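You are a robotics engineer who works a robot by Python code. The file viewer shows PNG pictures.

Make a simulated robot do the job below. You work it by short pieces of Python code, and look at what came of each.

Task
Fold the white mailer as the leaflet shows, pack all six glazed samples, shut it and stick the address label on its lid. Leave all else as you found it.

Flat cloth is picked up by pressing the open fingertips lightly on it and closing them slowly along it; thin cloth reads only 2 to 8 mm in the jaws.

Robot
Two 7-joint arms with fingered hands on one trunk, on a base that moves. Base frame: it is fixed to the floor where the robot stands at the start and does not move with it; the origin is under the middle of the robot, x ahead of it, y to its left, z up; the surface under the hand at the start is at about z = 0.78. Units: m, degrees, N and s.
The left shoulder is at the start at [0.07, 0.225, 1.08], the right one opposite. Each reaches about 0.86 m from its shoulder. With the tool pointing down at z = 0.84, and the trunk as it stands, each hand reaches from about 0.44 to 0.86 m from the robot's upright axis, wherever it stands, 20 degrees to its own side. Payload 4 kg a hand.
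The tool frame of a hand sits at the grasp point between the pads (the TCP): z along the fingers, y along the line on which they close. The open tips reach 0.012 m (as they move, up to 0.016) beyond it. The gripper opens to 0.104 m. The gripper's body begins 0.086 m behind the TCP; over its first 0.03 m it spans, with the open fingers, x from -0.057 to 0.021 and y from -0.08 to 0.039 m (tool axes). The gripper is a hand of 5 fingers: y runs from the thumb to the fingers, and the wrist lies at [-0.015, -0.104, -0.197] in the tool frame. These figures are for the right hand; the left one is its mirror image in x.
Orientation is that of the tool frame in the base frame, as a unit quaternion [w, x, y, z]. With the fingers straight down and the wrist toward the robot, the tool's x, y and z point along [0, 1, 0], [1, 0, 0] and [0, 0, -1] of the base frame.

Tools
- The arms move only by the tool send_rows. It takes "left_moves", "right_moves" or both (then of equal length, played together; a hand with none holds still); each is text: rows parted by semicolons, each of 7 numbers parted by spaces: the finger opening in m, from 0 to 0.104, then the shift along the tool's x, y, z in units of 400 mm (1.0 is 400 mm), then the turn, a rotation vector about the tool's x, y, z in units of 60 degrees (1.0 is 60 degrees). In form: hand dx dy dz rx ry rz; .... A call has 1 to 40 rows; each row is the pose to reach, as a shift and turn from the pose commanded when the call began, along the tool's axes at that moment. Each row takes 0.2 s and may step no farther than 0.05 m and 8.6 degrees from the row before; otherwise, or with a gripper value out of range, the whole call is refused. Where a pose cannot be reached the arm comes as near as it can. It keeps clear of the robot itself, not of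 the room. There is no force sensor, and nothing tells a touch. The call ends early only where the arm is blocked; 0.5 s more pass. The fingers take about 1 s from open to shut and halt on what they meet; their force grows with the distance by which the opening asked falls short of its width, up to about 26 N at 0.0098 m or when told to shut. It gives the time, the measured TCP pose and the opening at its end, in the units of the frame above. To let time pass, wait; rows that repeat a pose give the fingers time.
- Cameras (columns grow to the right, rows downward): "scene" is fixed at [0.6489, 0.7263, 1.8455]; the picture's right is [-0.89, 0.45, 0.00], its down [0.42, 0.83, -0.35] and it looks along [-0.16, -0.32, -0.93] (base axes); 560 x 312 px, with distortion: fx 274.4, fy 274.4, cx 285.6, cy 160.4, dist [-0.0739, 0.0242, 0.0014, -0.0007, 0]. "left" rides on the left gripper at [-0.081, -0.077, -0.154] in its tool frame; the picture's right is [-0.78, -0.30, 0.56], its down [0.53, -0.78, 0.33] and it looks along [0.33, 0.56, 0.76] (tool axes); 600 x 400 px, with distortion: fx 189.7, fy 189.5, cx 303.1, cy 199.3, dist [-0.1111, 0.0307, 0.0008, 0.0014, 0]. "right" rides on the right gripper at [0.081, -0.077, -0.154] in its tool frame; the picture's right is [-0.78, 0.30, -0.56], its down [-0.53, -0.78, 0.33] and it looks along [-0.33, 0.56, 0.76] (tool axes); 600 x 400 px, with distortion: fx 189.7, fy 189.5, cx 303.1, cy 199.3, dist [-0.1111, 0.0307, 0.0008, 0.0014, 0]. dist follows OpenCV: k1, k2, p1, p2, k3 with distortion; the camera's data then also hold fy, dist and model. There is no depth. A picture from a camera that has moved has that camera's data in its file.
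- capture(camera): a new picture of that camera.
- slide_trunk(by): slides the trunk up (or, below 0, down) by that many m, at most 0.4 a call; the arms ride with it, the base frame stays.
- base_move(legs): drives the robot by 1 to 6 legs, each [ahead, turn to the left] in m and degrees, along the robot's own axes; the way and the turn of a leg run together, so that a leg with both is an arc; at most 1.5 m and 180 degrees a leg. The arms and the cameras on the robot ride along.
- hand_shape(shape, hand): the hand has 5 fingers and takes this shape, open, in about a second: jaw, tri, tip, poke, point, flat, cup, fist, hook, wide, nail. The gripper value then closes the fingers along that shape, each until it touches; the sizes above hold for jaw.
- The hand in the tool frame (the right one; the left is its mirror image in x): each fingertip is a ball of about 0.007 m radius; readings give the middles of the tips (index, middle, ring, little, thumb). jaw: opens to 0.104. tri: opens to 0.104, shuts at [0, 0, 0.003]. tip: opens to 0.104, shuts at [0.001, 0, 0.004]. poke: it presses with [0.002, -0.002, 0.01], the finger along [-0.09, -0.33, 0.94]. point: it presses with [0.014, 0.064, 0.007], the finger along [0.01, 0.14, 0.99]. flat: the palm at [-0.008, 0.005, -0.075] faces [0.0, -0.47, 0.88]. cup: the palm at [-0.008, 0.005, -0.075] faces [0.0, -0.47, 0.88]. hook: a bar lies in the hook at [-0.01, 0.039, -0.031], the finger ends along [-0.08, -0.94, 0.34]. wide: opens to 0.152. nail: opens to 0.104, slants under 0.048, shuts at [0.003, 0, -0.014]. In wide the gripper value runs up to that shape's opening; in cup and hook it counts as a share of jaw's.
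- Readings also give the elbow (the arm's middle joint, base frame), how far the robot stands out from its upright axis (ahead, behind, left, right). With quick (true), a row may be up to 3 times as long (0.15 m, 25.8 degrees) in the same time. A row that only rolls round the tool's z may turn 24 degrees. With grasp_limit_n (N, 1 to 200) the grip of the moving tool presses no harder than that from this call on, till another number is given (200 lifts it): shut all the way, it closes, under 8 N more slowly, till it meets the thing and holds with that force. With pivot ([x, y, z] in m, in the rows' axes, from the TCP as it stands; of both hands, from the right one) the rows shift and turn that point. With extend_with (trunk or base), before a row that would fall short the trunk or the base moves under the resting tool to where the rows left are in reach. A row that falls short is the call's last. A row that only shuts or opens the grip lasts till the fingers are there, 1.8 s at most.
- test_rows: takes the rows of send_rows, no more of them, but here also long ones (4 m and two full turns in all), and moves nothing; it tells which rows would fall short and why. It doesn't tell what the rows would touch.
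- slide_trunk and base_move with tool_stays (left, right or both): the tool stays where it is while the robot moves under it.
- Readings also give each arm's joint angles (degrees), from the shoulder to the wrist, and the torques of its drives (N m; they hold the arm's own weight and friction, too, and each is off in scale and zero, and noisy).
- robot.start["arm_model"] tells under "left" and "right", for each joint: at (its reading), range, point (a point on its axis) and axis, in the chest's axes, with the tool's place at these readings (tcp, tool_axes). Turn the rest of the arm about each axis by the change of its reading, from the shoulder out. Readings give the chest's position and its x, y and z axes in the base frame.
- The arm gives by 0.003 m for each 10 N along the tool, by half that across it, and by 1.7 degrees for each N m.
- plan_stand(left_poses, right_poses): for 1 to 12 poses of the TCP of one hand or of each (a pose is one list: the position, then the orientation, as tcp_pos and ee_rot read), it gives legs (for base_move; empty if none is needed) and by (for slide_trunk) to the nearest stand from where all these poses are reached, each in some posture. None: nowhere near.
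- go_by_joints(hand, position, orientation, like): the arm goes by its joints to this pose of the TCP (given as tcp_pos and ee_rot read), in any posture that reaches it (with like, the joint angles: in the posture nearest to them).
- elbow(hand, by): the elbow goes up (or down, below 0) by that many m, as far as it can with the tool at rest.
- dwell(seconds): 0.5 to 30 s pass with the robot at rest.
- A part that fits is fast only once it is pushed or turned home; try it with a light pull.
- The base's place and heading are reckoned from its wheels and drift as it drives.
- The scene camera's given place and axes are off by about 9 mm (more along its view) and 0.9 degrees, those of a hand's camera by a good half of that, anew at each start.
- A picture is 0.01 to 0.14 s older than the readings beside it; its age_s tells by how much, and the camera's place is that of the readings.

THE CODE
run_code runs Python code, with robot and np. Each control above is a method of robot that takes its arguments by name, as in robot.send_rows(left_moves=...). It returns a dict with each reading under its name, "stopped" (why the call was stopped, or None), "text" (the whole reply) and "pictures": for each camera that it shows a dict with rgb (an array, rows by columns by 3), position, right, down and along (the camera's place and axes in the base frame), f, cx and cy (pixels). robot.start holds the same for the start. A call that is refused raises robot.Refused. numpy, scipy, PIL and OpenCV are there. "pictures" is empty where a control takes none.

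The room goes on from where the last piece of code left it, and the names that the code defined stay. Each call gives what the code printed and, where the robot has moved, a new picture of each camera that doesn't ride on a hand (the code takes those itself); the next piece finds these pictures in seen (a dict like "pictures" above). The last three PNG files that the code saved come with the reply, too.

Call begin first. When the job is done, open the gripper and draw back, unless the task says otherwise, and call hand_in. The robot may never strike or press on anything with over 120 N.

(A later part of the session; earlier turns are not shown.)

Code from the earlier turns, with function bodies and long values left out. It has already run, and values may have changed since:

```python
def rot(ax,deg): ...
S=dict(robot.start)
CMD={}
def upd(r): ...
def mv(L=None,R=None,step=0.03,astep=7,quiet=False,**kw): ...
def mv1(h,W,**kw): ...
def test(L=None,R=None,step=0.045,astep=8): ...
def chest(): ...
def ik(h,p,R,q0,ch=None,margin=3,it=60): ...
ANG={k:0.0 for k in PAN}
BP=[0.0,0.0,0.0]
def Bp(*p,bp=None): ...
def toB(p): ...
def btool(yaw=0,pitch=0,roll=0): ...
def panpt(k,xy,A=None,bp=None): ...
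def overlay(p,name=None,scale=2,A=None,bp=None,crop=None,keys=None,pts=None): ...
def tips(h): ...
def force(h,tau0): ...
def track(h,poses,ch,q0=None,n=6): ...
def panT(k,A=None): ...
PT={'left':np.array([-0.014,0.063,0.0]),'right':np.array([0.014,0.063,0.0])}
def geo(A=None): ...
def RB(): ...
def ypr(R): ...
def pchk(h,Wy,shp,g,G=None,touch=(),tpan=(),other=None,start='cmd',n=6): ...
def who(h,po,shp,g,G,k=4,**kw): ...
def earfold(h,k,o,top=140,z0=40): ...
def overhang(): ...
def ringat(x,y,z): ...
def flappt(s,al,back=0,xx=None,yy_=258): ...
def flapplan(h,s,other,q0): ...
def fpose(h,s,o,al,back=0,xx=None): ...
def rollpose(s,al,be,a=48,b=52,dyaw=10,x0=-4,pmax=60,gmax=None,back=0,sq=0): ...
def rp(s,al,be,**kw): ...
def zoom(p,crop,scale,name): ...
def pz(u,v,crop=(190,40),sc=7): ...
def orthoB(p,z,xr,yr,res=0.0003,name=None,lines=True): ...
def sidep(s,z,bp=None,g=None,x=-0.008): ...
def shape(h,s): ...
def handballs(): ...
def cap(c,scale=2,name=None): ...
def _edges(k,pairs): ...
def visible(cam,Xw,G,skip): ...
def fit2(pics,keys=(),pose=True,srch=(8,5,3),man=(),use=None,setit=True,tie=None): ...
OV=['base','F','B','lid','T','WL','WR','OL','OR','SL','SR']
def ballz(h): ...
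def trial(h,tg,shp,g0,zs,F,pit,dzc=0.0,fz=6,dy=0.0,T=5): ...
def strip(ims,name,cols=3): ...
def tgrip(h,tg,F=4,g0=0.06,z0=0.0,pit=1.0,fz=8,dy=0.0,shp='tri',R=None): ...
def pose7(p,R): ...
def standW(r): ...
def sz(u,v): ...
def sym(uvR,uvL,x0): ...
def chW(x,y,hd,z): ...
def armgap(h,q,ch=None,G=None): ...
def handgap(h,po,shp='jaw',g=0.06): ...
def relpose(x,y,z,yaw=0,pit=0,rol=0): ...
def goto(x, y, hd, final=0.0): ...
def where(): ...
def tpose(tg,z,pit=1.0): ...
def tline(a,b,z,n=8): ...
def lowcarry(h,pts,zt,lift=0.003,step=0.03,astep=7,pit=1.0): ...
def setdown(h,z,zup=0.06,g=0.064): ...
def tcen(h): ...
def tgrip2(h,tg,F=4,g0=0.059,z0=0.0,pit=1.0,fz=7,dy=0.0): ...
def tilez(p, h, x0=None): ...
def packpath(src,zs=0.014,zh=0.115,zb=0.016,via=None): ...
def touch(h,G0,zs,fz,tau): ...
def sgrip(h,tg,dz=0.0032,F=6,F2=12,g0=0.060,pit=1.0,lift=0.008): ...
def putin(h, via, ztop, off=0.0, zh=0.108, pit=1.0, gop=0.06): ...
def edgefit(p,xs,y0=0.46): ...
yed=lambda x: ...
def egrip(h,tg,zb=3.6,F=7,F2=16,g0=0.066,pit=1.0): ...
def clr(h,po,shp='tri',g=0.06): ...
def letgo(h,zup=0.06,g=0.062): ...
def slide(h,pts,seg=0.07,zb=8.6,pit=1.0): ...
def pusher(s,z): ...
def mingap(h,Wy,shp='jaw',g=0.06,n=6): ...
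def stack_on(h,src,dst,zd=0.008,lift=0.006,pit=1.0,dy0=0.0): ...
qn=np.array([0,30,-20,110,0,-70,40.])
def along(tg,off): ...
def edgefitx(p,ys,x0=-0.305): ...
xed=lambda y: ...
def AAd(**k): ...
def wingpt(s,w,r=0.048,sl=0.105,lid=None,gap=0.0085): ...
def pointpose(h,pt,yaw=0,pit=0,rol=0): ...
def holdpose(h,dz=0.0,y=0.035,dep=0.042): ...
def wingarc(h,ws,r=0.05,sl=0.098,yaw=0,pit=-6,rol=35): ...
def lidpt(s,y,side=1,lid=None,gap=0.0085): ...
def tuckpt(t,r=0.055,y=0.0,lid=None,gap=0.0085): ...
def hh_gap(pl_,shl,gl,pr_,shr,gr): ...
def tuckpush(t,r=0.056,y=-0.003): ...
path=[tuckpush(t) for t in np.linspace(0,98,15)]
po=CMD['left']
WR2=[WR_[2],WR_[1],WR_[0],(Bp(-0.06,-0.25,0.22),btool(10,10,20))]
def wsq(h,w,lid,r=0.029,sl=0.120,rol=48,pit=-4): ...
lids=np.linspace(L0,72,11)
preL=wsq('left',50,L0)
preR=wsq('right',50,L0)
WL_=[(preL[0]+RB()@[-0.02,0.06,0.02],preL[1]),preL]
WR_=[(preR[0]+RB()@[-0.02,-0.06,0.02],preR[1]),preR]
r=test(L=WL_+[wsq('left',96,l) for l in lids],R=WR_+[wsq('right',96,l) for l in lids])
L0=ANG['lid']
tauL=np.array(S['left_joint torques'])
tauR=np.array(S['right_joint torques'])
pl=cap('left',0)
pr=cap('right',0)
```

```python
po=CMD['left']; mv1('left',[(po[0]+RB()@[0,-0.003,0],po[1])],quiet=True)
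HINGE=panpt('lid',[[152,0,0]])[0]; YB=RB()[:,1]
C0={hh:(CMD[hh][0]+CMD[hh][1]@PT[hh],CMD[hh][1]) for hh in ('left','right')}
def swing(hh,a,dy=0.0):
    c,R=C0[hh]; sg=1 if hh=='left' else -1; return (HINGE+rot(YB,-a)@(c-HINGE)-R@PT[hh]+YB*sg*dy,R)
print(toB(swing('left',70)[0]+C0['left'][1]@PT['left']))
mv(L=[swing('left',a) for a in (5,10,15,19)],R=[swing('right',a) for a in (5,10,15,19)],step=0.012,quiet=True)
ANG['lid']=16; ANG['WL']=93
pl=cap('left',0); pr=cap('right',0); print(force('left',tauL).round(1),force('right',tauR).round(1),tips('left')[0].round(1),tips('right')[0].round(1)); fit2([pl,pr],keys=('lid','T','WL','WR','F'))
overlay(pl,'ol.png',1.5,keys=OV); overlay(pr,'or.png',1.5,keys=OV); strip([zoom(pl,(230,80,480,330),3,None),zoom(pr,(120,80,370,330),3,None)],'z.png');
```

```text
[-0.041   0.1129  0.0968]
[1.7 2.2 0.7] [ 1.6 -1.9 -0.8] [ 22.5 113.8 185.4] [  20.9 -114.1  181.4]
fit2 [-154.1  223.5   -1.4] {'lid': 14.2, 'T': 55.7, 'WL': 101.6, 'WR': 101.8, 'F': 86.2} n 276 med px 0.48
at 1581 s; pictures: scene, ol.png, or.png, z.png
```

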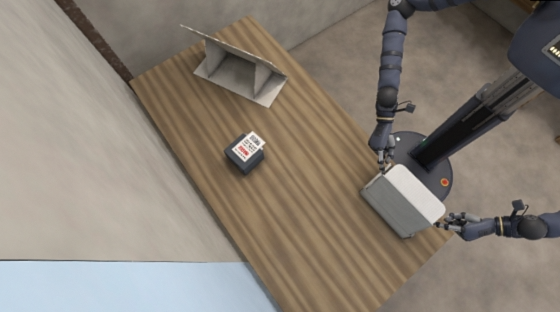

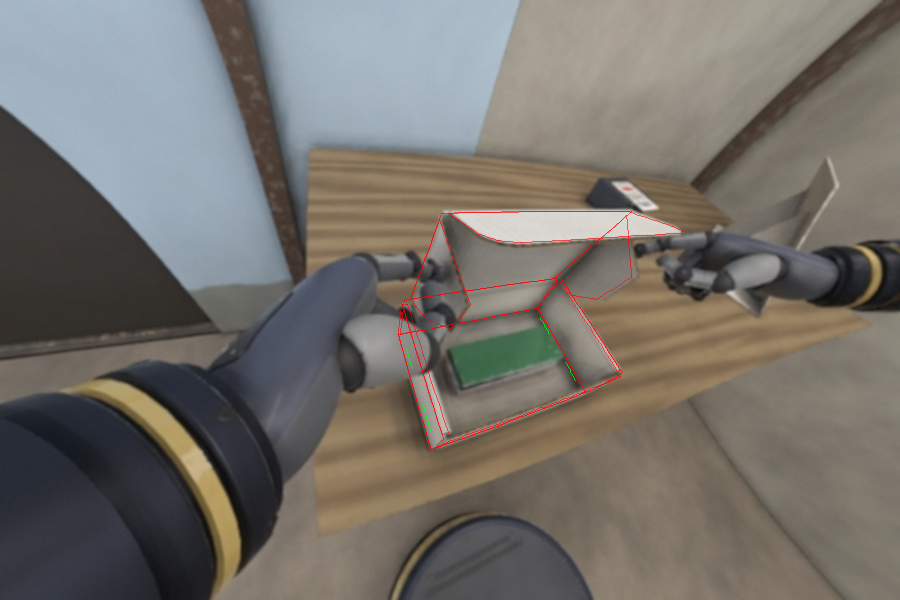

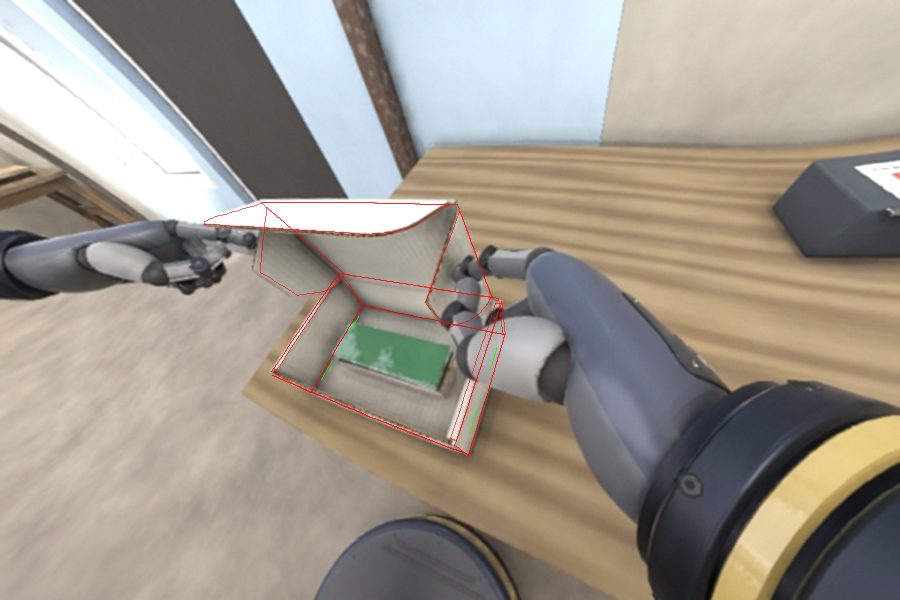

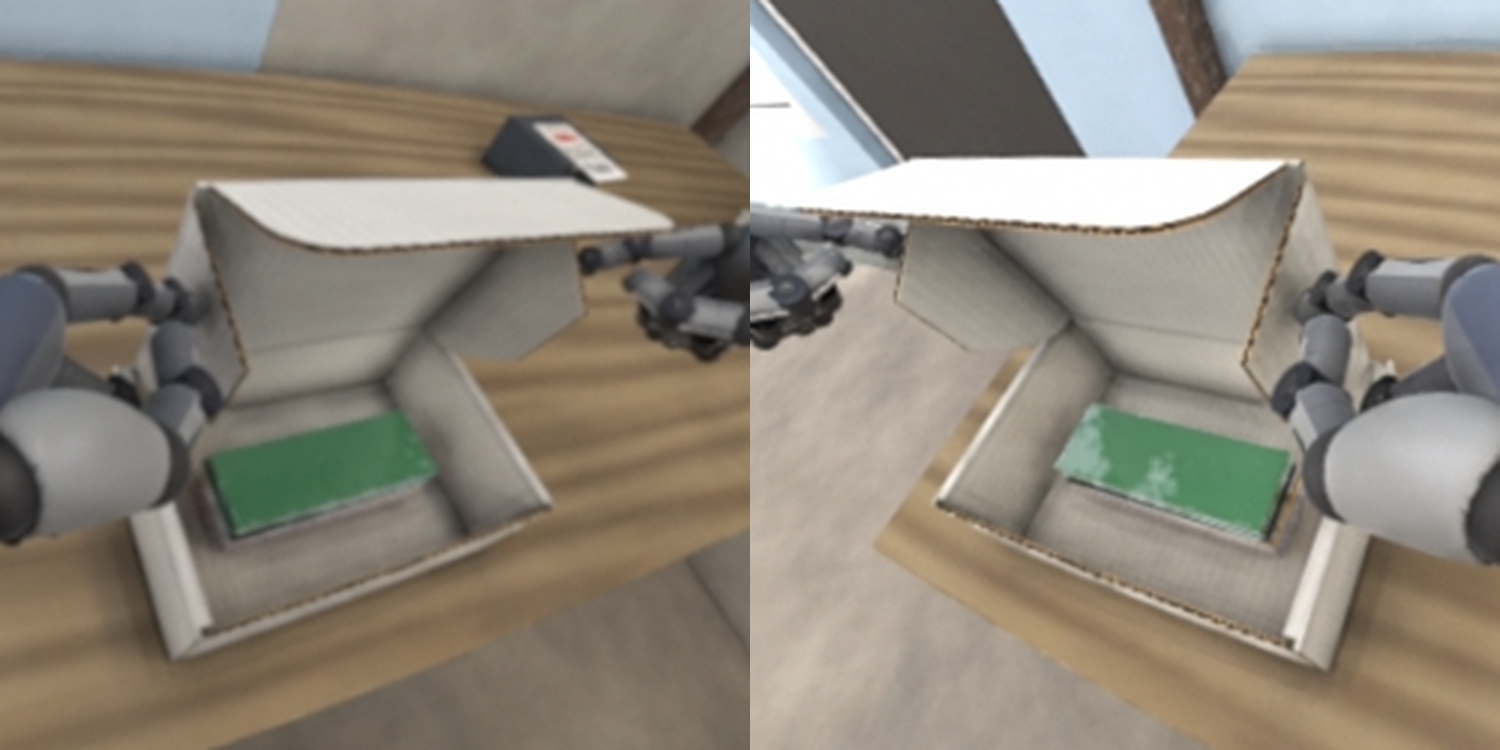

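```python
for k in range(2):
    pl=cap('left',0); pr=cap('right',0); print(force('left',tauL).round(1),force('right',tauR).round(1),tips('left')[0].round(1),tips('right')[0].round(1)); fit2([pl,pr],keys=('lid','T','WL','WR','F','B'))
    if k==0: upd(robot.dwell(seconds=1.5))
overlay(pl,'ol.png',2,crop=(200,80,520,330),keys=OV); overlay(pr,'or.png',2,crop=(80,80,400,330),keys=OV);
```

```text
[1.7 2.2 0.7] [ 1.6 -1.9 -0.8] [ 25.6 113.6 185.4] [  24.3 -114.2  181.4]
fit2 [-153.8  223.7   -1.2] {'lid': 0.3, 'T': 62.6, 'WL': 98.8, 'WR': 98.9, 'F': 85.9, 'B': 95.4} n 286 med px 0.41
[0.8 3.5 1.9] [-0.6 -2.4  1.1] [ 25.2 114.  185.4] [  26.1 -116.1  181.9]
fit2 [-153.   224.1   -1.1] {'lid': 2.6, 'T': 60.2, 'WL': 96.8, 'WR': 95.9, 'F': 86.0, 'B': 92.3} n 283 med px 0.47
at 1583 s; pictures: scene, ol.png, or.png
```

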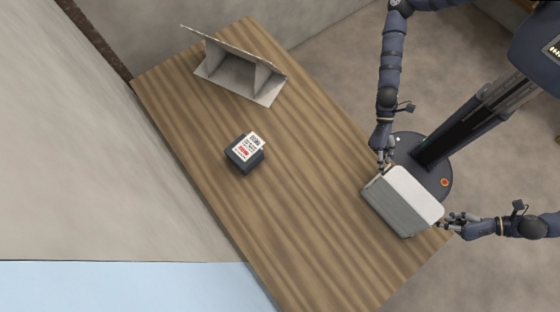

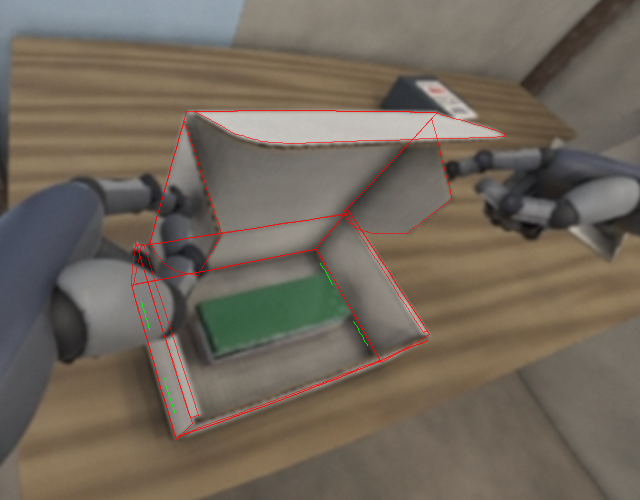

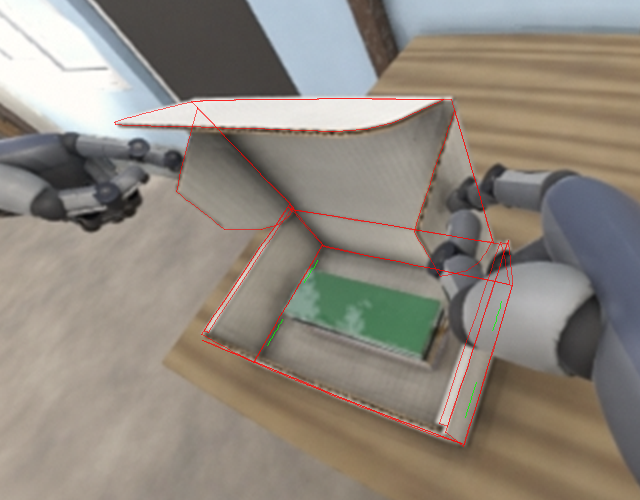

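```python
ANG['B']=90; ANG['lid']=5
def lidframe(lid,B=None):
    R,t=panT('lid',AAd(lid=lid,B=ANG['B'] if B is None else B)); o=panpt('lid',[[152,0,0]],AAd(lid=lid,B=ANG['B'] if B is None else B))[0]
    return o,RB()@R   # columns: s along the lid, y, d (toward the inside)
def corner(h,lid,phi=25,dt=0.042,dyi=0.05,st=0.108,si=0.118,w=94,out=0.0):
    sg=1 if h=='left' else -1; o,Rl=lidframe(lid)
    th=np.array([st,sg*(0.1185-dt*np.sin(np.radians(w-90))),dt]); ix=np.array([si,sg*(0.1165-dyi),-0.0088])
    dist=np.linalg.norm(ix-th); gy=np.sqrt(dist**2-0.006**2); g=gy-0.016
    tT=np.array([0,-gy/2,0.003]); tI=np.array([-sg*0.006,gy/2,0.004])
    u=(ix-th)/dist; z0=np.array([-1.,0,0]); z0-=u*(z0@u); z0/=np.linalg.norm(z0); n=np.cross(u,z0); n*=np.sign(n[2]); z=np.cos(np.radians(phi))*z0+np.sin(np.radians(phi))*n
    ut=(tI-tT)/np.linalg.norm(tI-tT); zt=np.array([0,0,1.]); zt-=ut*(zt@ut); zt/=np.linalg.norm(zt)
    Rh=np.c_[u,z,np.cross(u,z)]@np.c_[ut,zt,np.cross(ut,zt)].T
    return (o+Rl@(th-Rh@tT-Rh[:,2]*out),Rl@Rh,g)
for phi in (10,25,40):
  for dt,dyi in ((0.04,0.045),(0.045,0.06)):
    po=corner('left',0,phi,dt,dyi); G=geo(AAd(lid=0,WL=94,WR=94,T=62))
    sq=[corner('left',l,phi,dt,dyi)[:2] for l in (0,15,30,45,60)]; q,e=ik('left',*sq[0],S['left_joint angles']); b=track('left',sq,None,q0=q)
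    print(phi,dt,dyi,'g %.3f'%po[2],ypr(po[1]).round(),who('left',po[:2],'jaw',po[2],G,k=7),b[0][0],round(b[0][1]),b[1][0].round(),b[1][-1].round())
```

```text
10 0.04 0.045 g 0.050 [-39.   9. -11.] {'itip': -1, 'ttip': 0, 'i2': 1, 't2': 1, 'i1': 7, 't1': 9, 'mtip': 10} 5 40 [ 36.  36. -59.  83.  62. -34.  -2.] [ -7.  17. -27.  70.  -5.  39. -10.]
10 0.045 0.06 g 0.064 [-45.   7. -10.] {'itip': -1, 'ttip': 0, 't2': 1, 'i2': 1, 't0': 5, 'i1': 6, 't1': 7} 5 44 [ 39.  34. -61.  81.  70. -37. -13.] [ -6.  21. -33.  74.   1.  32. -17.]
25 0.04 0.045 g 0.050 [-41.   8. -26.] {'itip': -1, 'ttip': 0, 'i2': 2, 't2': 3, 'mtip': 10, 'i1': 11, 't1': 12} 5 28 [ 38.  33. -56.  71.  93. -40. -25.] [  -8.    9.   -6.   72.  125.  -46. -144.]
25 0.045 0.06 g 0.064 [-46.   7. -25.] {'itip': -1, 'ttip': 0, 't2': 2, 'i2': 2, 't1': 10, 'i1': 10, 'mtip': 11} 5 31 [ 40.  30. -57.  67.  96. -46. -31.] [  -8.   12.  -12.   76.  122.  -40. -141.]
40 0.04 0.045 g 0.050 [-43.   8. -40.] {'itip': 0, 'ttip': 0, 'i2': 3, 't2': 4, 'mtip': 9, 'm2': 12, 'i1': 14} 5 38 [ 39.  26. -50.  53. 110. -55. -39.] [  -0.   18.  -17.   68.  126.  -49. -128.]
40 0.045 0.06 g 0.064 [-48.   6. -40.] {'itip': 0, 'ttip': 0, 'i2': 3, 't2': 3, 'mtip': 10, 't1': 13, 'm2': 13} 5 42 [ 43.  23. -52.  47. 110. -61. -43.] [   1.   21.  -22.   72.  122.  -43. -124.]
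at 1583 s; pictures: none, as the robot has not moved
```

```python
mv(L=[(CMD['left'][0]+RB()@[0.012,0.018,0.003],)],R=[(CMD['right'][0]+RB()@[0.012,-0.018,0.003],)],step=0.006,quiet=True)
mv(L=[(CMD['left'][0]+RB()@[0.02,0.09,0.01],)],R=[(CMD['right'][0]+RB()@[0.02,-0.09,0.01],)],step=0.015,quiet=True)
ANG.update(B=87.5,lid=1,WL=66,WR=66)
pl=cap('left',0); pr=cap('right',0); fit2([pl,pr],keys=('lid','T','WL','WR','F','B'),srch=(12,6,3))
shape('left','jaw'); shape('right','jaw'); CMD['left'][2]=CMD['right'][2]=0.104
overlay(pl,'ol.png',2,crop=(280,60,600,330),keys=OV); overlay(pr,'or.png',2,crop=(0,60,320,330),keys=OV);
```

```text
fit2 [-151.1  223.    -1.4] {'lid': -3.3, 'T': 45.2, 'WL': 69.5, 'WR': 71.3, 'F': 90.3, 'B': 94.8} n 293 med px 0.52
left jaw 0.0969 [[-0.0059, 0.0556, 0.004], [0.0101, 0.0549, 0.0053], [0.0268, 0.0503, 0.0019], [0.0431, 0.0467, -0.0142], [-0.0009, -0.0537, 0.0044]]
right jaw 0.0957 [[0.0063, 0.0576, 0.0028], [-0.0118, 0.0545, 0.0037], [-0.0275, 0.0558, 0.002], [-0.0434, 0.0448, -0.0134], [0.0015, -0.0516, 0.0036]]
at 1588 s; pictures: scene, ol.png, or.png
```

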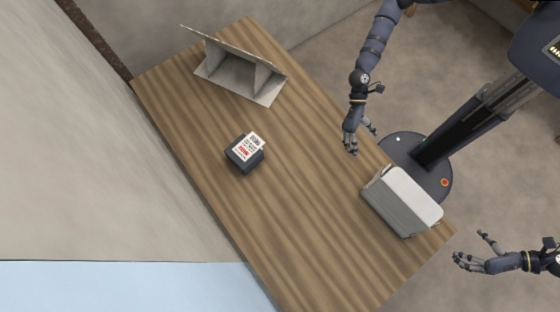

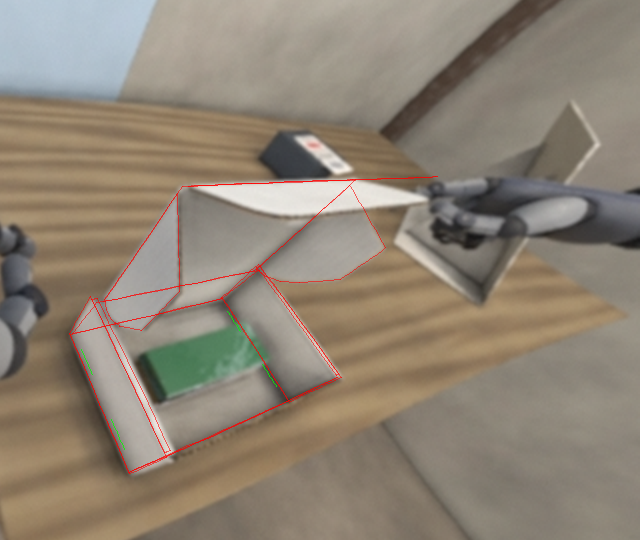

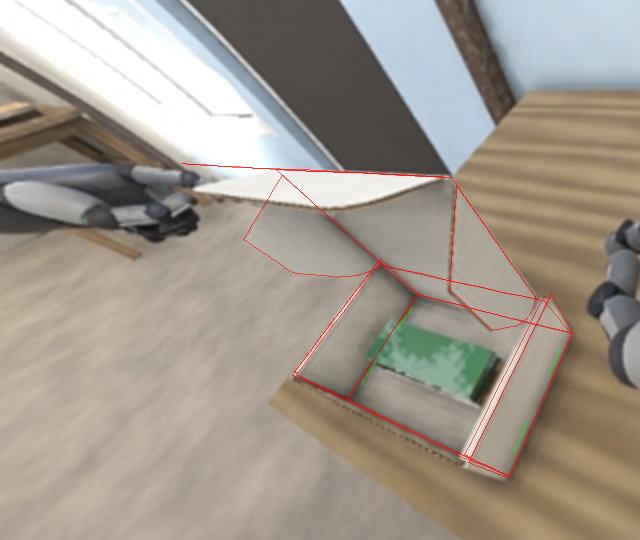

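```python
ANG.update(T=61,F=86,B=90,lid=2); BP[:]=[-0.153,0.2235,-1.3]
fit2([pl,pr],keys=('lid','WL','WR','B'),srch=(6,4,3)); fit2([pl,pr],keys=('lid','WL','WR','B','T','F'),srch=(4,3))
KW=dict(phi=35,dt=0.045,dyi=0.052)
def cpose(h,lid,dy=0.0,dd=0.0,**k):
    sg=1 if h=='left' else -1; p_,R_,g_=corner(h,lid,**{**KW,**k}); o,Rl=lidframe(lid); return (p_+Rl@[0,sg*dy,dd],R_,g_)
L0=ANG['lid']
WL_=[cpose('left',L0,0.11,-0.004)]; WR_=[cpose('right',L0,0.11,-0.004)]
pchk('left',WL_+[cpose('left',L0,0.04,-0.004)],'jaw',WL_[0][2]); pchk('right',WR_+[cpose('right',L0,0.04,-0.004)],'jaw',WL_[0][2])
r=test(L=WL_+[cpose('left',l) for l in (L0,20,40,60)],R=WR_+[cpose('right',l) for l in (L0,20,40,60)]); assert 'every row' in r['text']
mv(L=WL_,R=WR_)
pl2=cap('left',0); pr2=cap('right',0); fit2([pl,pr,pl2,pr2],keys=('lid','WL','WR','B','T','F'),srch=(5,3))
overlay(pl2,'ol.png',1.5,keys=OV); overlay(pr2,'or.png',1.5,keys=OV);
```

```text
fit2 [-149.9  222.8   -1.2] {'lid': -4.5, 'WL': 69.1, 'WR': 72.0, 'B': 95.9} n 307 med px 0.34
fit2 [-150.2  222.9   -1.2] {'lid': -4.1, 'WL': 69.2, 'WR': 71.9, 'B': 95.5, 'T': 60.9, 'F': 88.3} n 301 med px 0.33
gaps ['itip 56', 'itip 3']
gaps ['itip 57', 'itip 3']
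18 rows: every row is in reach
left fingertips at the last pose, as now bent (base frame): [[0.133, 0.79, 0.928], [0.145, 0.801, 0.934], [0.153, 0.815, 0.941], [0.148, 0.834, 0.955], [0.094, 0.861, 0.844]]
right fingertips at the last pose, as now bent (base frame): [[0.155, 0.688, 0.928], [0.171, 0.682, 0.933], [0.183, 0.674, 0.94], [0.186, 0.652, 0.951], [0.148, 0.606, 0.843]]
left p [0.1847 0.956  0.9696] err mm [ 2.2  1.  -1. ] deg 0.2 gap 0.058 q [36.2, 32.6, -39.5, 51.7, 105.5, -63.5, -47.5] elb [-0.1565, 1.0699, 1.2117]
right p [0.2716 0.5564 0.9693] err mm [ 4.2 -0.6 -1.3] deg 0.2 gap 0.0593 q [36.7, 34.9, -45.0, 54.3, 110.2, -59.2, -46.6] elb [0.0131, 0.2913, 1.2161]
fit2 [-151.1  223.    -1.5] {'lid': -4.7, 'WL': 69.3, 'WR': 70.6, 'B': 95.7, 'T': 61.2, 'F': 88.9} n 584 med px 0.36
at 1592 s; pictures: scene, ol.png, or.png
```

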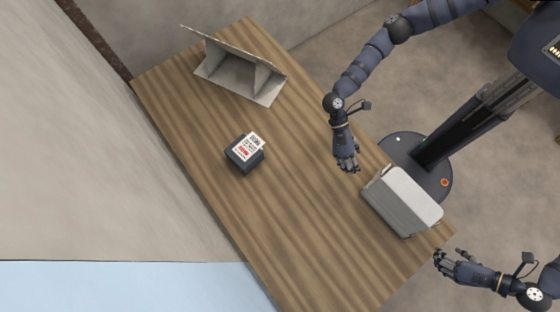

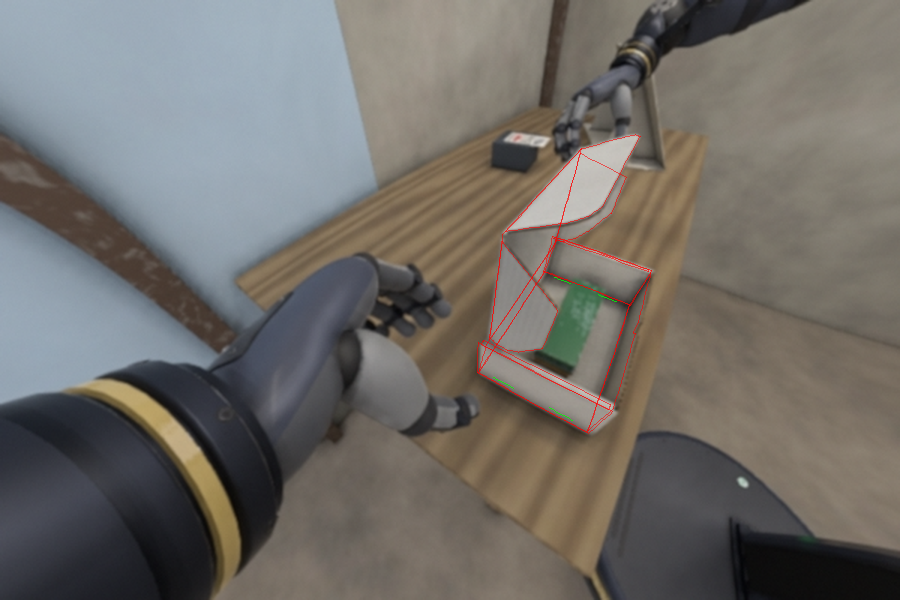

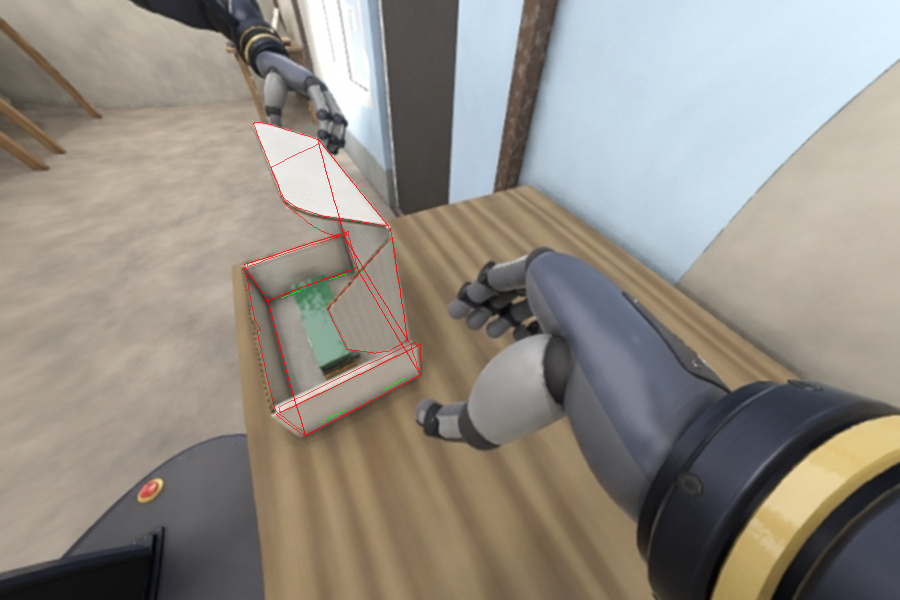

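```python
L0=ANG['lid']
mv(L=[cpose('left',L0,0.04,-0.003)],R=[cpose('right',L0,0.04,-0.003)],step=0.012,quiet=True)
tauL=np.array(S['left_joint torques']); tauR=np.array(S['right_joint torques'])
mv(L=[cpose('left',L0,0.0,-0.001)],R=[cpose('right',L0,0.0,-0.001)],step=0.006,quiet=True)
ANG['WL']=ANG['WR']=92
pl=cap('left',0); pr=cap('right',0); print(force('left',tauL).round(1),force('right',tauR).round(1),tips('left')[[0,4]].round(1),tips('right')[[0,4]].round(1)); fit2([pl,pr],keys=('lid','WL','WR'),pose=False,srch=(6,4,3))
overlay(pl,'ol.png',3,crop=(200,100,460,330),keys=OV); overlay(pr,'or.png',3,crop=(140,100,400,330),keys=OV);
```

```text
[-1.5  4.2  3.1] [ 0.  -2.2 -0.1] [[ 77.9  65.5 192.7]
 [ 25.  115.5 181.8]] [[  78.5  -65.8  193.2]
 [  25.8 -116.9  182.6]]
fit2 [-151.1  223.    -1.5] {'lid': -5.6, 'WL': 91.0, 'WR': 95.7} n 290 med px 0.54
at 1597 s; pictures: scene, ol.png, or.png
```

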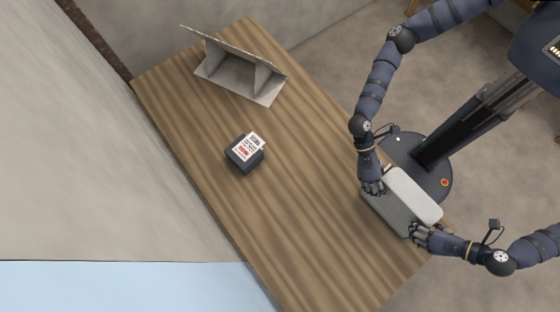

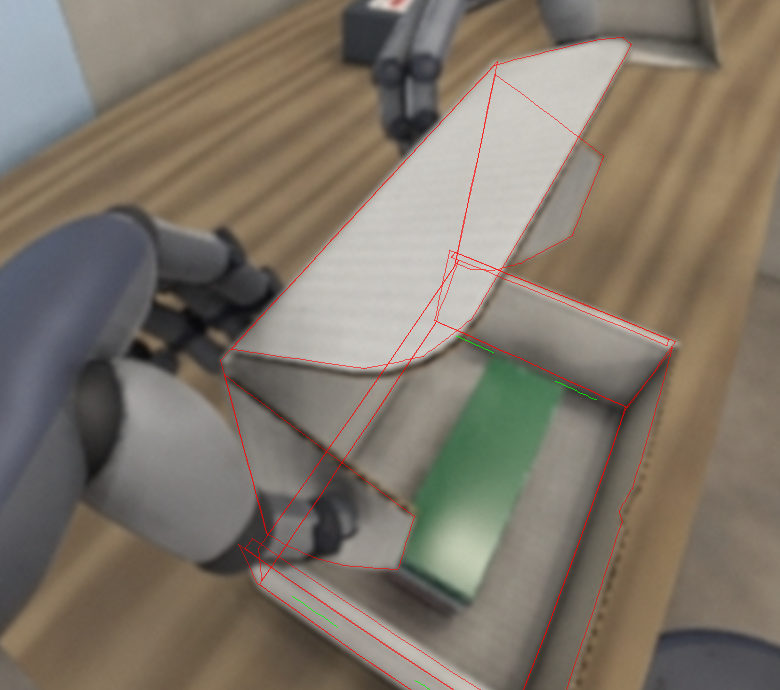

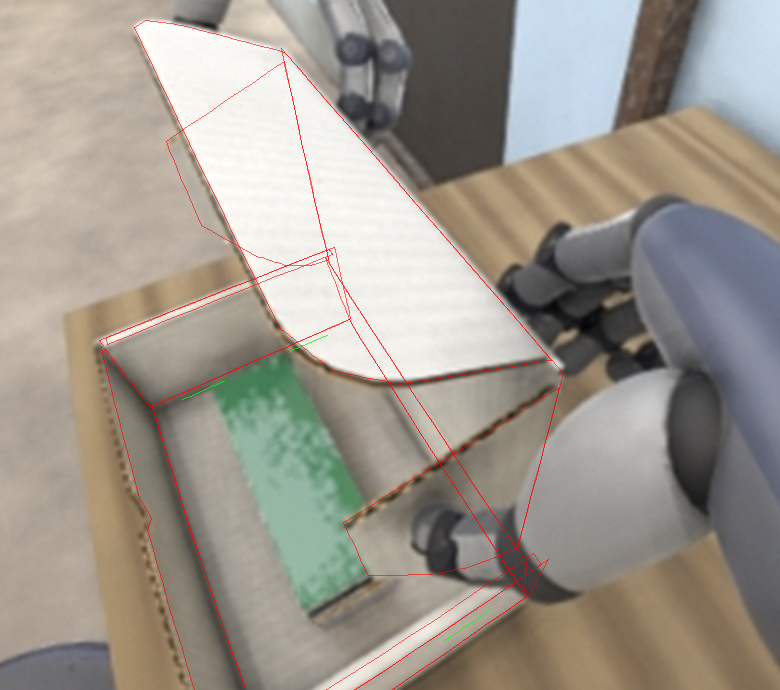

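```python
ims=[]; l0=L0
for l1 in (12,26,40):
    ls=np.linspace(l0,l1,5)[1:]; l0=l1
    mv(L=[cpose('left',l,-0.0015) for l in ls],R=[cpose('right',l,0.0) for l in ls],step=0.01,quiet=True); ANG['lid']=l1-1.5
    pl=cap('left',0); pr=cap('right',0); fl,fr=force('left',tauL),force('right',tauR); print(l1,fl.round(1),fr.round(1),tips('left')[[0,4]].round(0).tolist(),tips('right')[[0,4]].round(0).tolist()); fit2([pl,pr],keys=('lid','WL','WR'),pose=False,srch=(6,4,3))
    ims+= [zoom(pl,(200,100,460,330),2.3,None),zoom(pr,(140,100,400,330),2.3,None)]
    if max(np.linalg.norm(fl),np.linalg.norm(fr))>12: break
strip(ims[::2]+ims[1::2],'st.png');
```

```text
12 [-0.5  3.2  4.2] [ 0.4 -1.3  2.1] [[46.0, 63.0, 191.0], [-2.0, 114.0, 166.0]] [[43.0, -66.0, 191.0], [-5.0, -116.0, 166.0]]
fit2 [-151.1  223.    -1.5] {'lid': 10.3, 'WL': 94.4, 'WR': 94.8} n 273 med px 0.54
26 [2.3 1.8 2.1] [2.7 1.8 4.3] [[17.0, 64.0, 181.0], [-23.0, 114.0, 144.0]] [[17.0, -65.0, 180.0], [-16.0, -108.0, 149.0]]
fit2 [-151.1  223.    -1.5] {'lid': 25.4, 'WL': 94.4, 'WR': 99.3} n 243 med px 0.60
40 [4.5 2.5 2.9] [ 5.9 -1.8  2.9] [[-7.0, 64.0, 164.0], [-36.0, 112.0, 119.0]] [[-8.0, -65.0, 161.0], [-35.0, -113.0, 120.0]]
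fit2 [-151.1  223.    -1.5] {'lid': 39.9, 'WL': 95.1, 'WR': 95.2} n 268 med px 1.14
at 1601 s; pictures: scene, st.png
```

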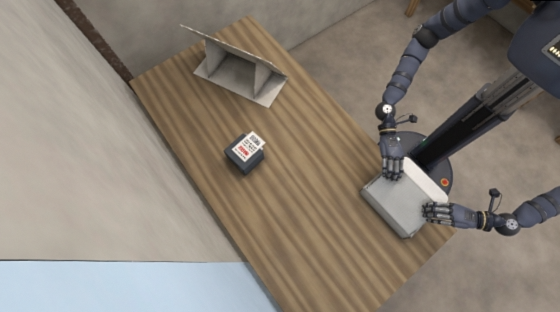

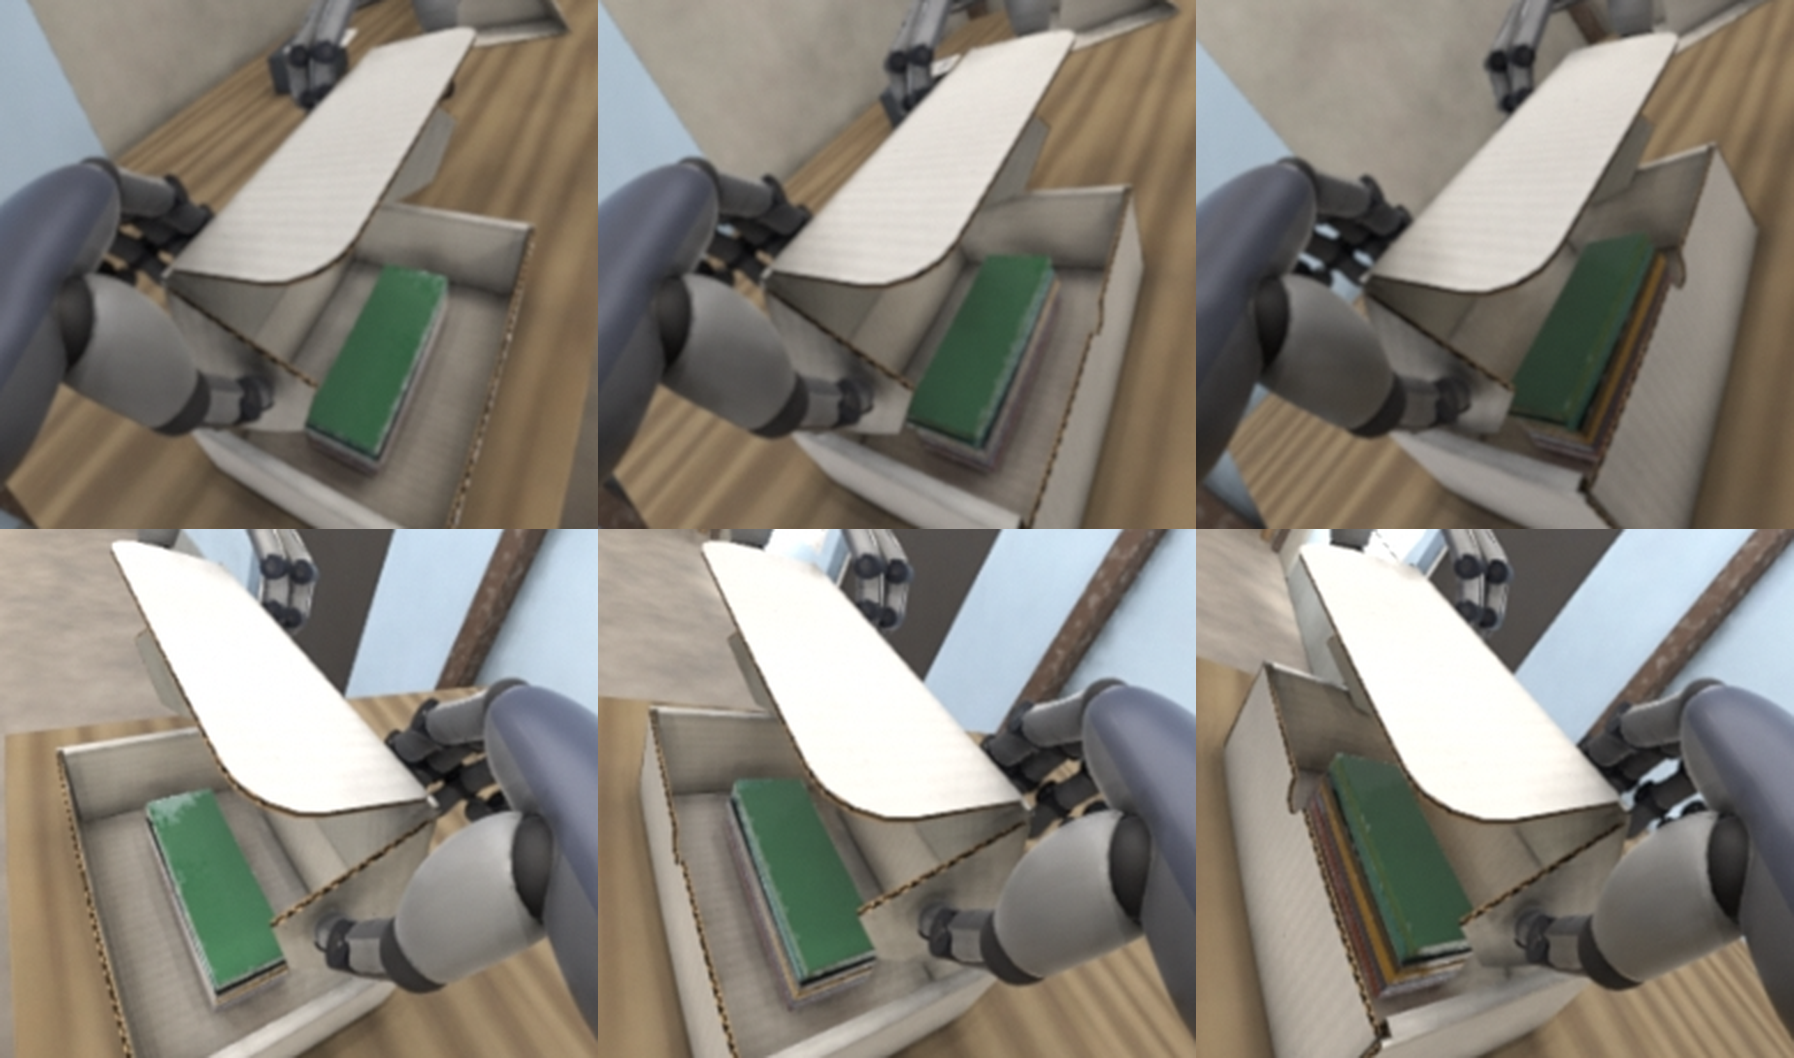

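```python
ANG['F']=86
fit2([pl,pr],keys=('lid','WL','WR','B','T','F'),srch=(8,5,3))
overlay(pl,'ol.png',3,crop=(200,60,500,360),keys=OV); overlay(pr,'or.png',3,crop=(100,60,400,360),keys=OV)
print(S['left_joint angles'],S['right_joint angles']); zoom(seen['scene'],(330,130,480,270),5,'zs.png');
```

```text
fit2 [-153.   222.8   -1.4] {'lid': 44.3, 'WL': 95.4, 'WR': 96.5, 'B': 92.2, 'T': 59.6, 'F': 87.4} n 304 med px 1.02
[0.6, 23.3, -22.6, 80.3, 111.5, -35.7, -98.8] [0.4, 24.2, -25.4, 81.3, 114.2, -31.6, -99.9]
at 1601 s; pictures: ol.png, or.png, zs.png
```

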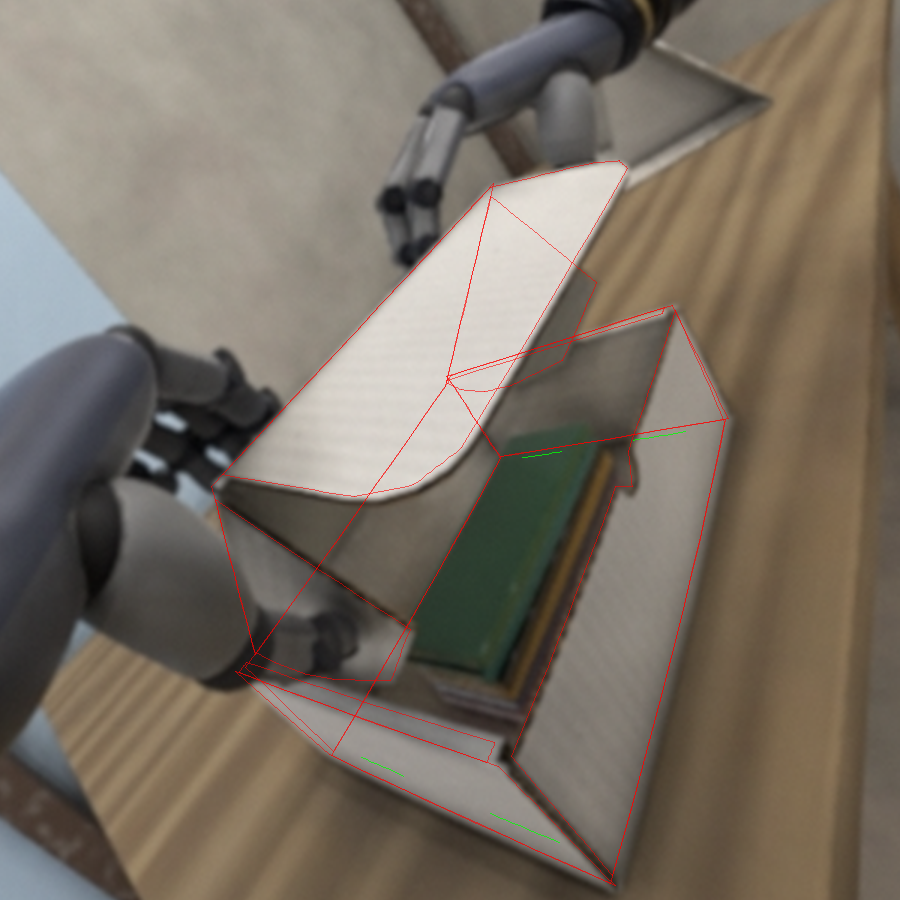

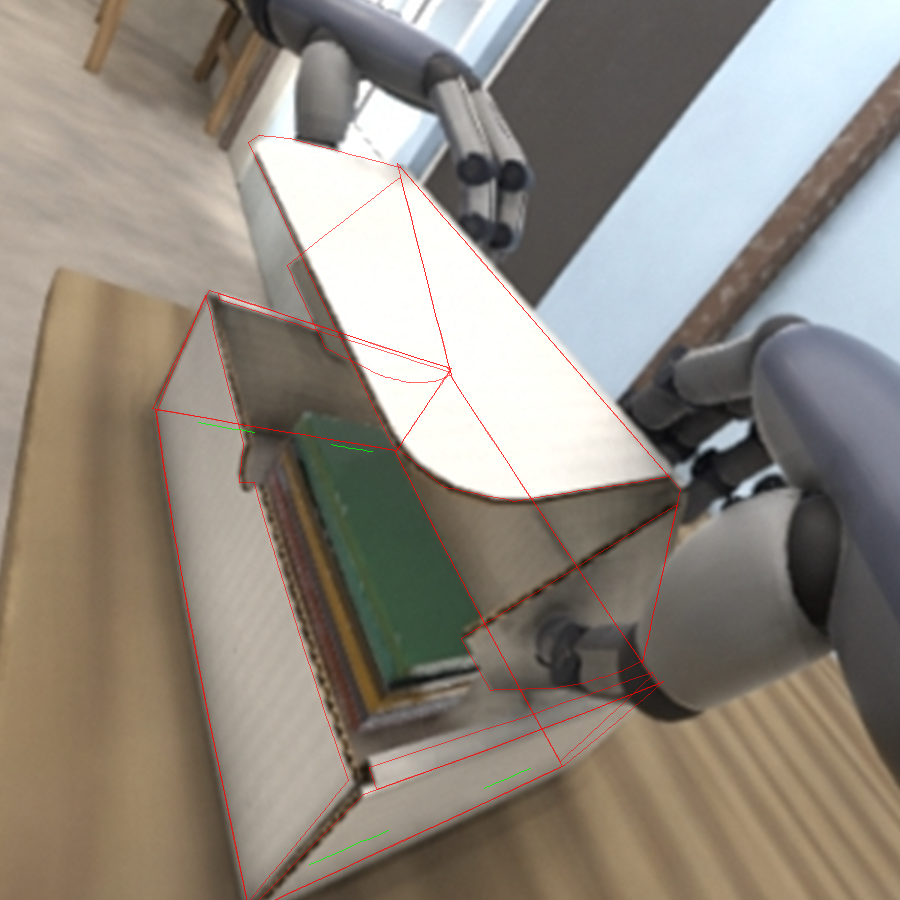

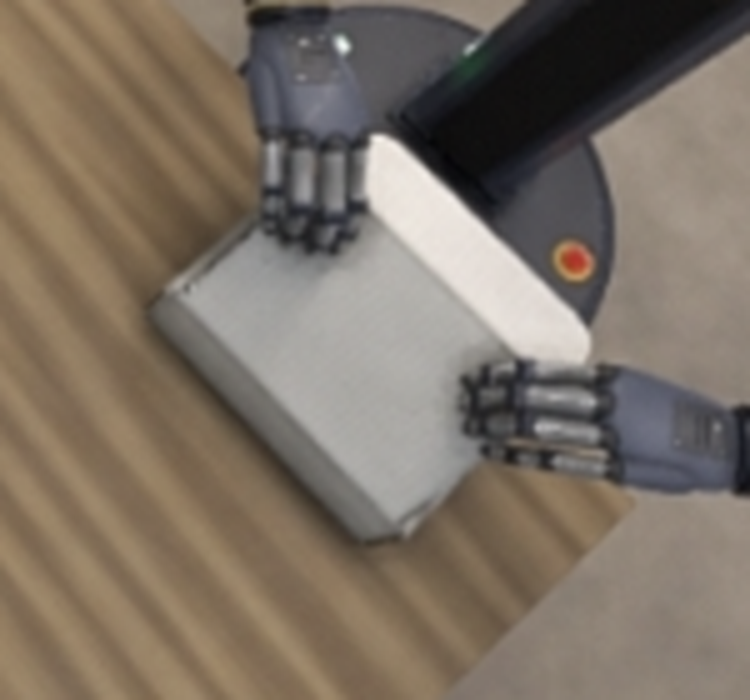

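```python
ANG.update(WL=90,WR=90,F=86.5)
def two(h,th,ix,z0):
    # hand pose with the thumb ball at th and the mid of index/middle balls at ix (base frame); z0: rough finger direction
    gy=np.linalg.norm(ix-th); y_=(ix-th)/gy; z_=z0-y_*(z0@y_); z_/=np.linalg.norm(z_); R_=np.c_[np.cross(y_,z_),y_,z_]
    return (0.5*(th+ix)-0.0035*z_,R_,gy-0.016)
def tk(theta,tau,y=-0.015,r=0.054,sf=0.108,lift=0.0):
    l=theta+90-ANG['B']; th=tuckpt(tau,r,y,lid=l,gap=0.0085+lift); ix=lidpt(sf,y,-1,lid=l,gap=0.0085+lift)
    return two('right',th,ix,RB()@np.array([0.3,0,-1.]))
def Gt(theta,tau): return geo(AAd(lid=theta+90-ANG['B'],T=tau))
st=[(47,61),(48,75),(49,90),(50,106),(58,107),(64,107)]
for a,t in st:
    po=tk(a,t); print(a,t,'g %.3f'%po[2],ypr(po[1]).round(),(toB(po[0])*1000).round(),who('right',po[:2],'jaw',po[2],Gt(a,t),k=8),'tip',(toB(tuckpt(t,0.069,0,lid=a+90-ANG['B'],gap=0.0015))*1000).round(1))
po=tk(47,61); print(hh_gap(CMD['left'],'jaw',CMD['left'][2],po,'jaw',po[2]))
def backstop(yaw,pit,rol,y=0.05,z=0.04,g=0.09,gap=0.0085):
    R=btool(yaw,pit,rol); c=Bp(0.0765+z*np.cos(np.radians(ANG['B']))+gap,y,z); return (c-R@np.array([-0.006,g/2+0.008,0.004]),R,g)
for o in ((-45,5,-35),(-55,0,-45),(-40,0,-55),(-60,10,-30),(-50,10,-55)):
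  for y in (0.05,0.03):
    po=backstop(*o,y=y); q,e=ik('left',po[0],po[1],[36,30,-50,60,100,-55,-40]); print(o,y,who('left',po[:2],'jaw',0.09,Gt(47,61),k=5),round(e*1000,1),q.round(),hh_gap(po,'jaw',0.09,tk(47,61),'jaw',0.074))
```

```text
47 61 g 0.076 [ 0. -9.  0.] [-44. -15. 167.] {'itip': 0, 'mtip': 0, 'ttip': 1, 'rtip': 3, 'm2': 4, 'i2': 4, 't2': 6, 'r2': 8} tip [-102.2   -0.   159.5]
48 75 g 0.071 [0. 0. 0.] [-44. -15. 159.] {'mtip': -1, 'itip': -1, 'ttip': 1, 'rtip': 2, 'i2': 4, 'm2': 4, 't2': 6, 'r2': 7} tip [-96.6  -0.  141.2]
49 90 g 0.064 [ 0. 10.  0.] [-43. -15. 151.] {'itip': -1, 'mtip': -1, 'ttip': 1, 'rtip': 2, 'm2': 4, 'i2': 4, 't2': 6, 'r2': 6} tip [-86.    0.  124.5]
50 106 g 0.056 [-0. 21.  0.] [-39. -15. 144.] {'mtip': -1, 'itip': -1, 'ttip': 0, 'rtip': 1, 'i2': 3, 'm2': 3, 'ltip': 5, 't2': 5} tip [-70.7   0.  111.1]
58 107 g 0.055 [-0. 29.  0.] [-46. -15. 127.] {'itip': -1, 'mtip': -1, 'ttip': 0, 'rtip': 1, 'm2': 3, 'i2': 3, 'ltip': 5, 't2': 5} tip [-72.9  -0.   90.4]
64 107 g 0.055 [ 0. 35. -0.] [-51. -15. 114.] {'itip': -1, 'mtip': -1, 'ttip': 0, 'rtip': 1, 'm2': 3, 'i2': 3, 'ltip': 5, 't2': 5} tip [-73.5   0.   75. ]
('itip', 'i2', 58)
(-45, 5, -35) 0.05 {'ttip': -4, 't2': -3, 'itip': -1, 'i2': 2, 't1': 3} 26.1 [ 49.  -1. -40.   5. 112. -60. -85.] ('i0', 'itip', 135)
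(-45, 5, -35) 0.03 {'t1': -13, 't2': -5, 't0': -2, 'itip': -1, 'i2': 2} 24.4 [ 43.   3. -42.   6. 109. -55. -75.] ('palm', 'i2', 123)
(-55, 0, -45) 0.05 {'itip': -1, 'i2': 3, 'mtip': 9, 'ttip': 10, 'ltip': 10} 81.2 [ 40.  15. -58.  30. 112. -63. -59.] ('i2', 'itip', 140)
(-55, 0, -45) 0.03 {'t2': -8, 'ttip': -6, 't1': -5, 'itip': -1, 't0': 1} 80.6 [ 40.  14. -58.  30. 112. -61. -58.] ('i1', 'itip', 133)
(-40, 0, -55) 0.05 {'ttip': -8, 't2': -5, 'itip': -1, 'ltip': 2, 'i2': 3} 72.1 [ 35.  15. -50.  30. 117. -60. -53.] ('itip', 'itip', 140)
(-40, 0, -55) 0.03 {'t1': -11, 't2': -5, 't0': -3, 'itip': -1, 'ltip': 2} 71.0 [ 35.  14. -50.  30. 117. -58. -52.] ('itip', 'itip', 134)
(-60, 10, -30) 0.05 {'itip': -1, 'i2': 2, 'ttip': 10, 'i1': 10, 't2': 11} 120.5 [ 40.   9. -47.  18. 108. -59. -81.] ('i1', 'itip', 132)
(-60, 10, -30) 0.03 {'t2': -8, 'ttip': -7, 't1': -6, 't0': -2, 'itip': -1} 133.5 [ 41.   7. -46.  16. 107. -58. -81.] ('i0', 'itip', 122)
(-50, 10, -55) 0.05 {'ttip': -6, 't2': -3, 'itip': -1, 'ltip': 2, 'i2': 3} 83.4 [ 33.  15. -47.  30. 120. -62. -59.] ('itip', 'itip', 141)
(-50, 10, -55) 0.03 {'t1': -9, 't2': -8, 'itip': -1, 't0': 1, 'ltip': 2} 82.2 [ 33.  14. -47.  30. 119. -60. -59.] ('itip', 'itip', 134)
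at 1601 s; pictures: none, as the robot has not moved
```

```python
cp,cR=chest(); ch=(cp+[0,0,-0.09],cR)
for o in ((-45,5,-35),(-50,0,-35),(-50,5,-25),(-55,0,-45),(-45,0,-40)):
  for y in (0.06,0.05):
    po=backstop(*o,y=y,z=0.045,g=0.10); q,e=ik('left',po[0],po[1],[36,30,-50,60,100,-55,-40],ch); print(o,y,who('left',po[:2],'jaw',0.10,Gt(47,61),k=5),round(e*1000,1),q.round())
sq=[tk(a,t,y=0.0)[:2] for a,t in st]+[tk(90,90,y=0.0,lift=0.01)[:2]]; q,e=ik('right',*sq[0],qn,ch); b=track('right',sq,ch,q0=q); print(b[0],b[1].round())
for hh in ('left','right'): print(ik(hh,*CMD[hh][:2],S[hh+'_joint angles'],ch))
```

```text
(-45, 5, -35) 0.06 {'itip': -1, 'i2': 2, 'mtip': 9, 'i1': 10, 'm2': 12} 0.0 [ 37.  22. -48.  45. 104. -56. -48.]
(-45, 5, -35) 0.05 {'itip': -1, 'i2': 2, 'ttip': 2, 't2': 4, 't1': 8} 0.0 [ 37.  21. -49.  45. 103. -55. -47.]
(-50, 0, -35) 0.06 {'itip': -1, 'i2': 2, 'mtip': 10, 'i1': 12, 'm2': 13} 0.1 [ 45.  16. -51.  31. 103. -65. -54.]
(-50, 0, -35) 0.05 {'itip': -1, 'i2': 2, 'mtip': 10, 'i1': 12, 'ttip': 13} 0.1 [ 45.  15. -51.  31. 103. -65. -53.]
(-50, 5, -25) 0.06 {'itip': -1, 'i2': 1, 'i1': 8, 'mtip': 11, 'm2': 14} 0.2 [ 38.  24. -51.  52.  97. -52. -48.]
(-50, 5, -25) 0.05 {'itip': -1, 'i2': 1, 'i1': 8, 'ttip': 10, 't1': 10} 0.2 [ 38.  23. -52.  53.  97. -51. -47.]
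(-55, 0, -45) 0.06 {'itip': -1, 'i2': 3, 'mtip': 9, 'm2': 13, 'ltip': 15} 88.8 [ 51.  10. -51.  12. 108. -77. -63.]
(-55, 0, -45) 0.05 {'itip': -1, 'i2': 3, 'mtip': 9, 'm2': 13, 'ltip': 15} 81.0 [ 51.   9. -51.  13. 108. -76. -62.]
(-45, 0, -40) 0.06 {'itip': -1, 'i2': 3, 'mtip': 9, 'm2': 12, 'i1': 13} 0.1 [ 44.  16. -49.  30. 106. -65. -51.]
(-45, 0, -40) 0.05 {'itip': -1, 'i2': 3, 'ttip': 6, 't2': 8, 'mtip': 9} 0.1 [ 43.  16. -50.  31. 105. -64. -50.]
(7, np.float64(17.38227997485727)) [[ 17.   0. -42. 106.  -8. -98.  41.]
 [ 13.   3. -46. 109. -15. -90.  45.]
 [ 10.   7. -50. 110. -25. -81.  51.]
 [  6.   9. -54. 108. -38. -72.  59.]
 [  3.  11. -57. 104. -52. -65.  70.]
 [  1.  12. -59. 100. -63. -62.  80.]
 [ -0.   9. -64.  79. -93. -64. 111.]]
(array([  1.9794,  35.7639, -28.9679,  99.4562, 102.3407, -26.0548, -74.7545]), 3.0059403544688003e-05)
(array([  3.5884,  38.8599, -34.6198, 101.0261, 104.04  , -19.1523, -73.7232]), 0.00012299756124496984)
at 1601 s; pictures: none, as the robot has not moved
```

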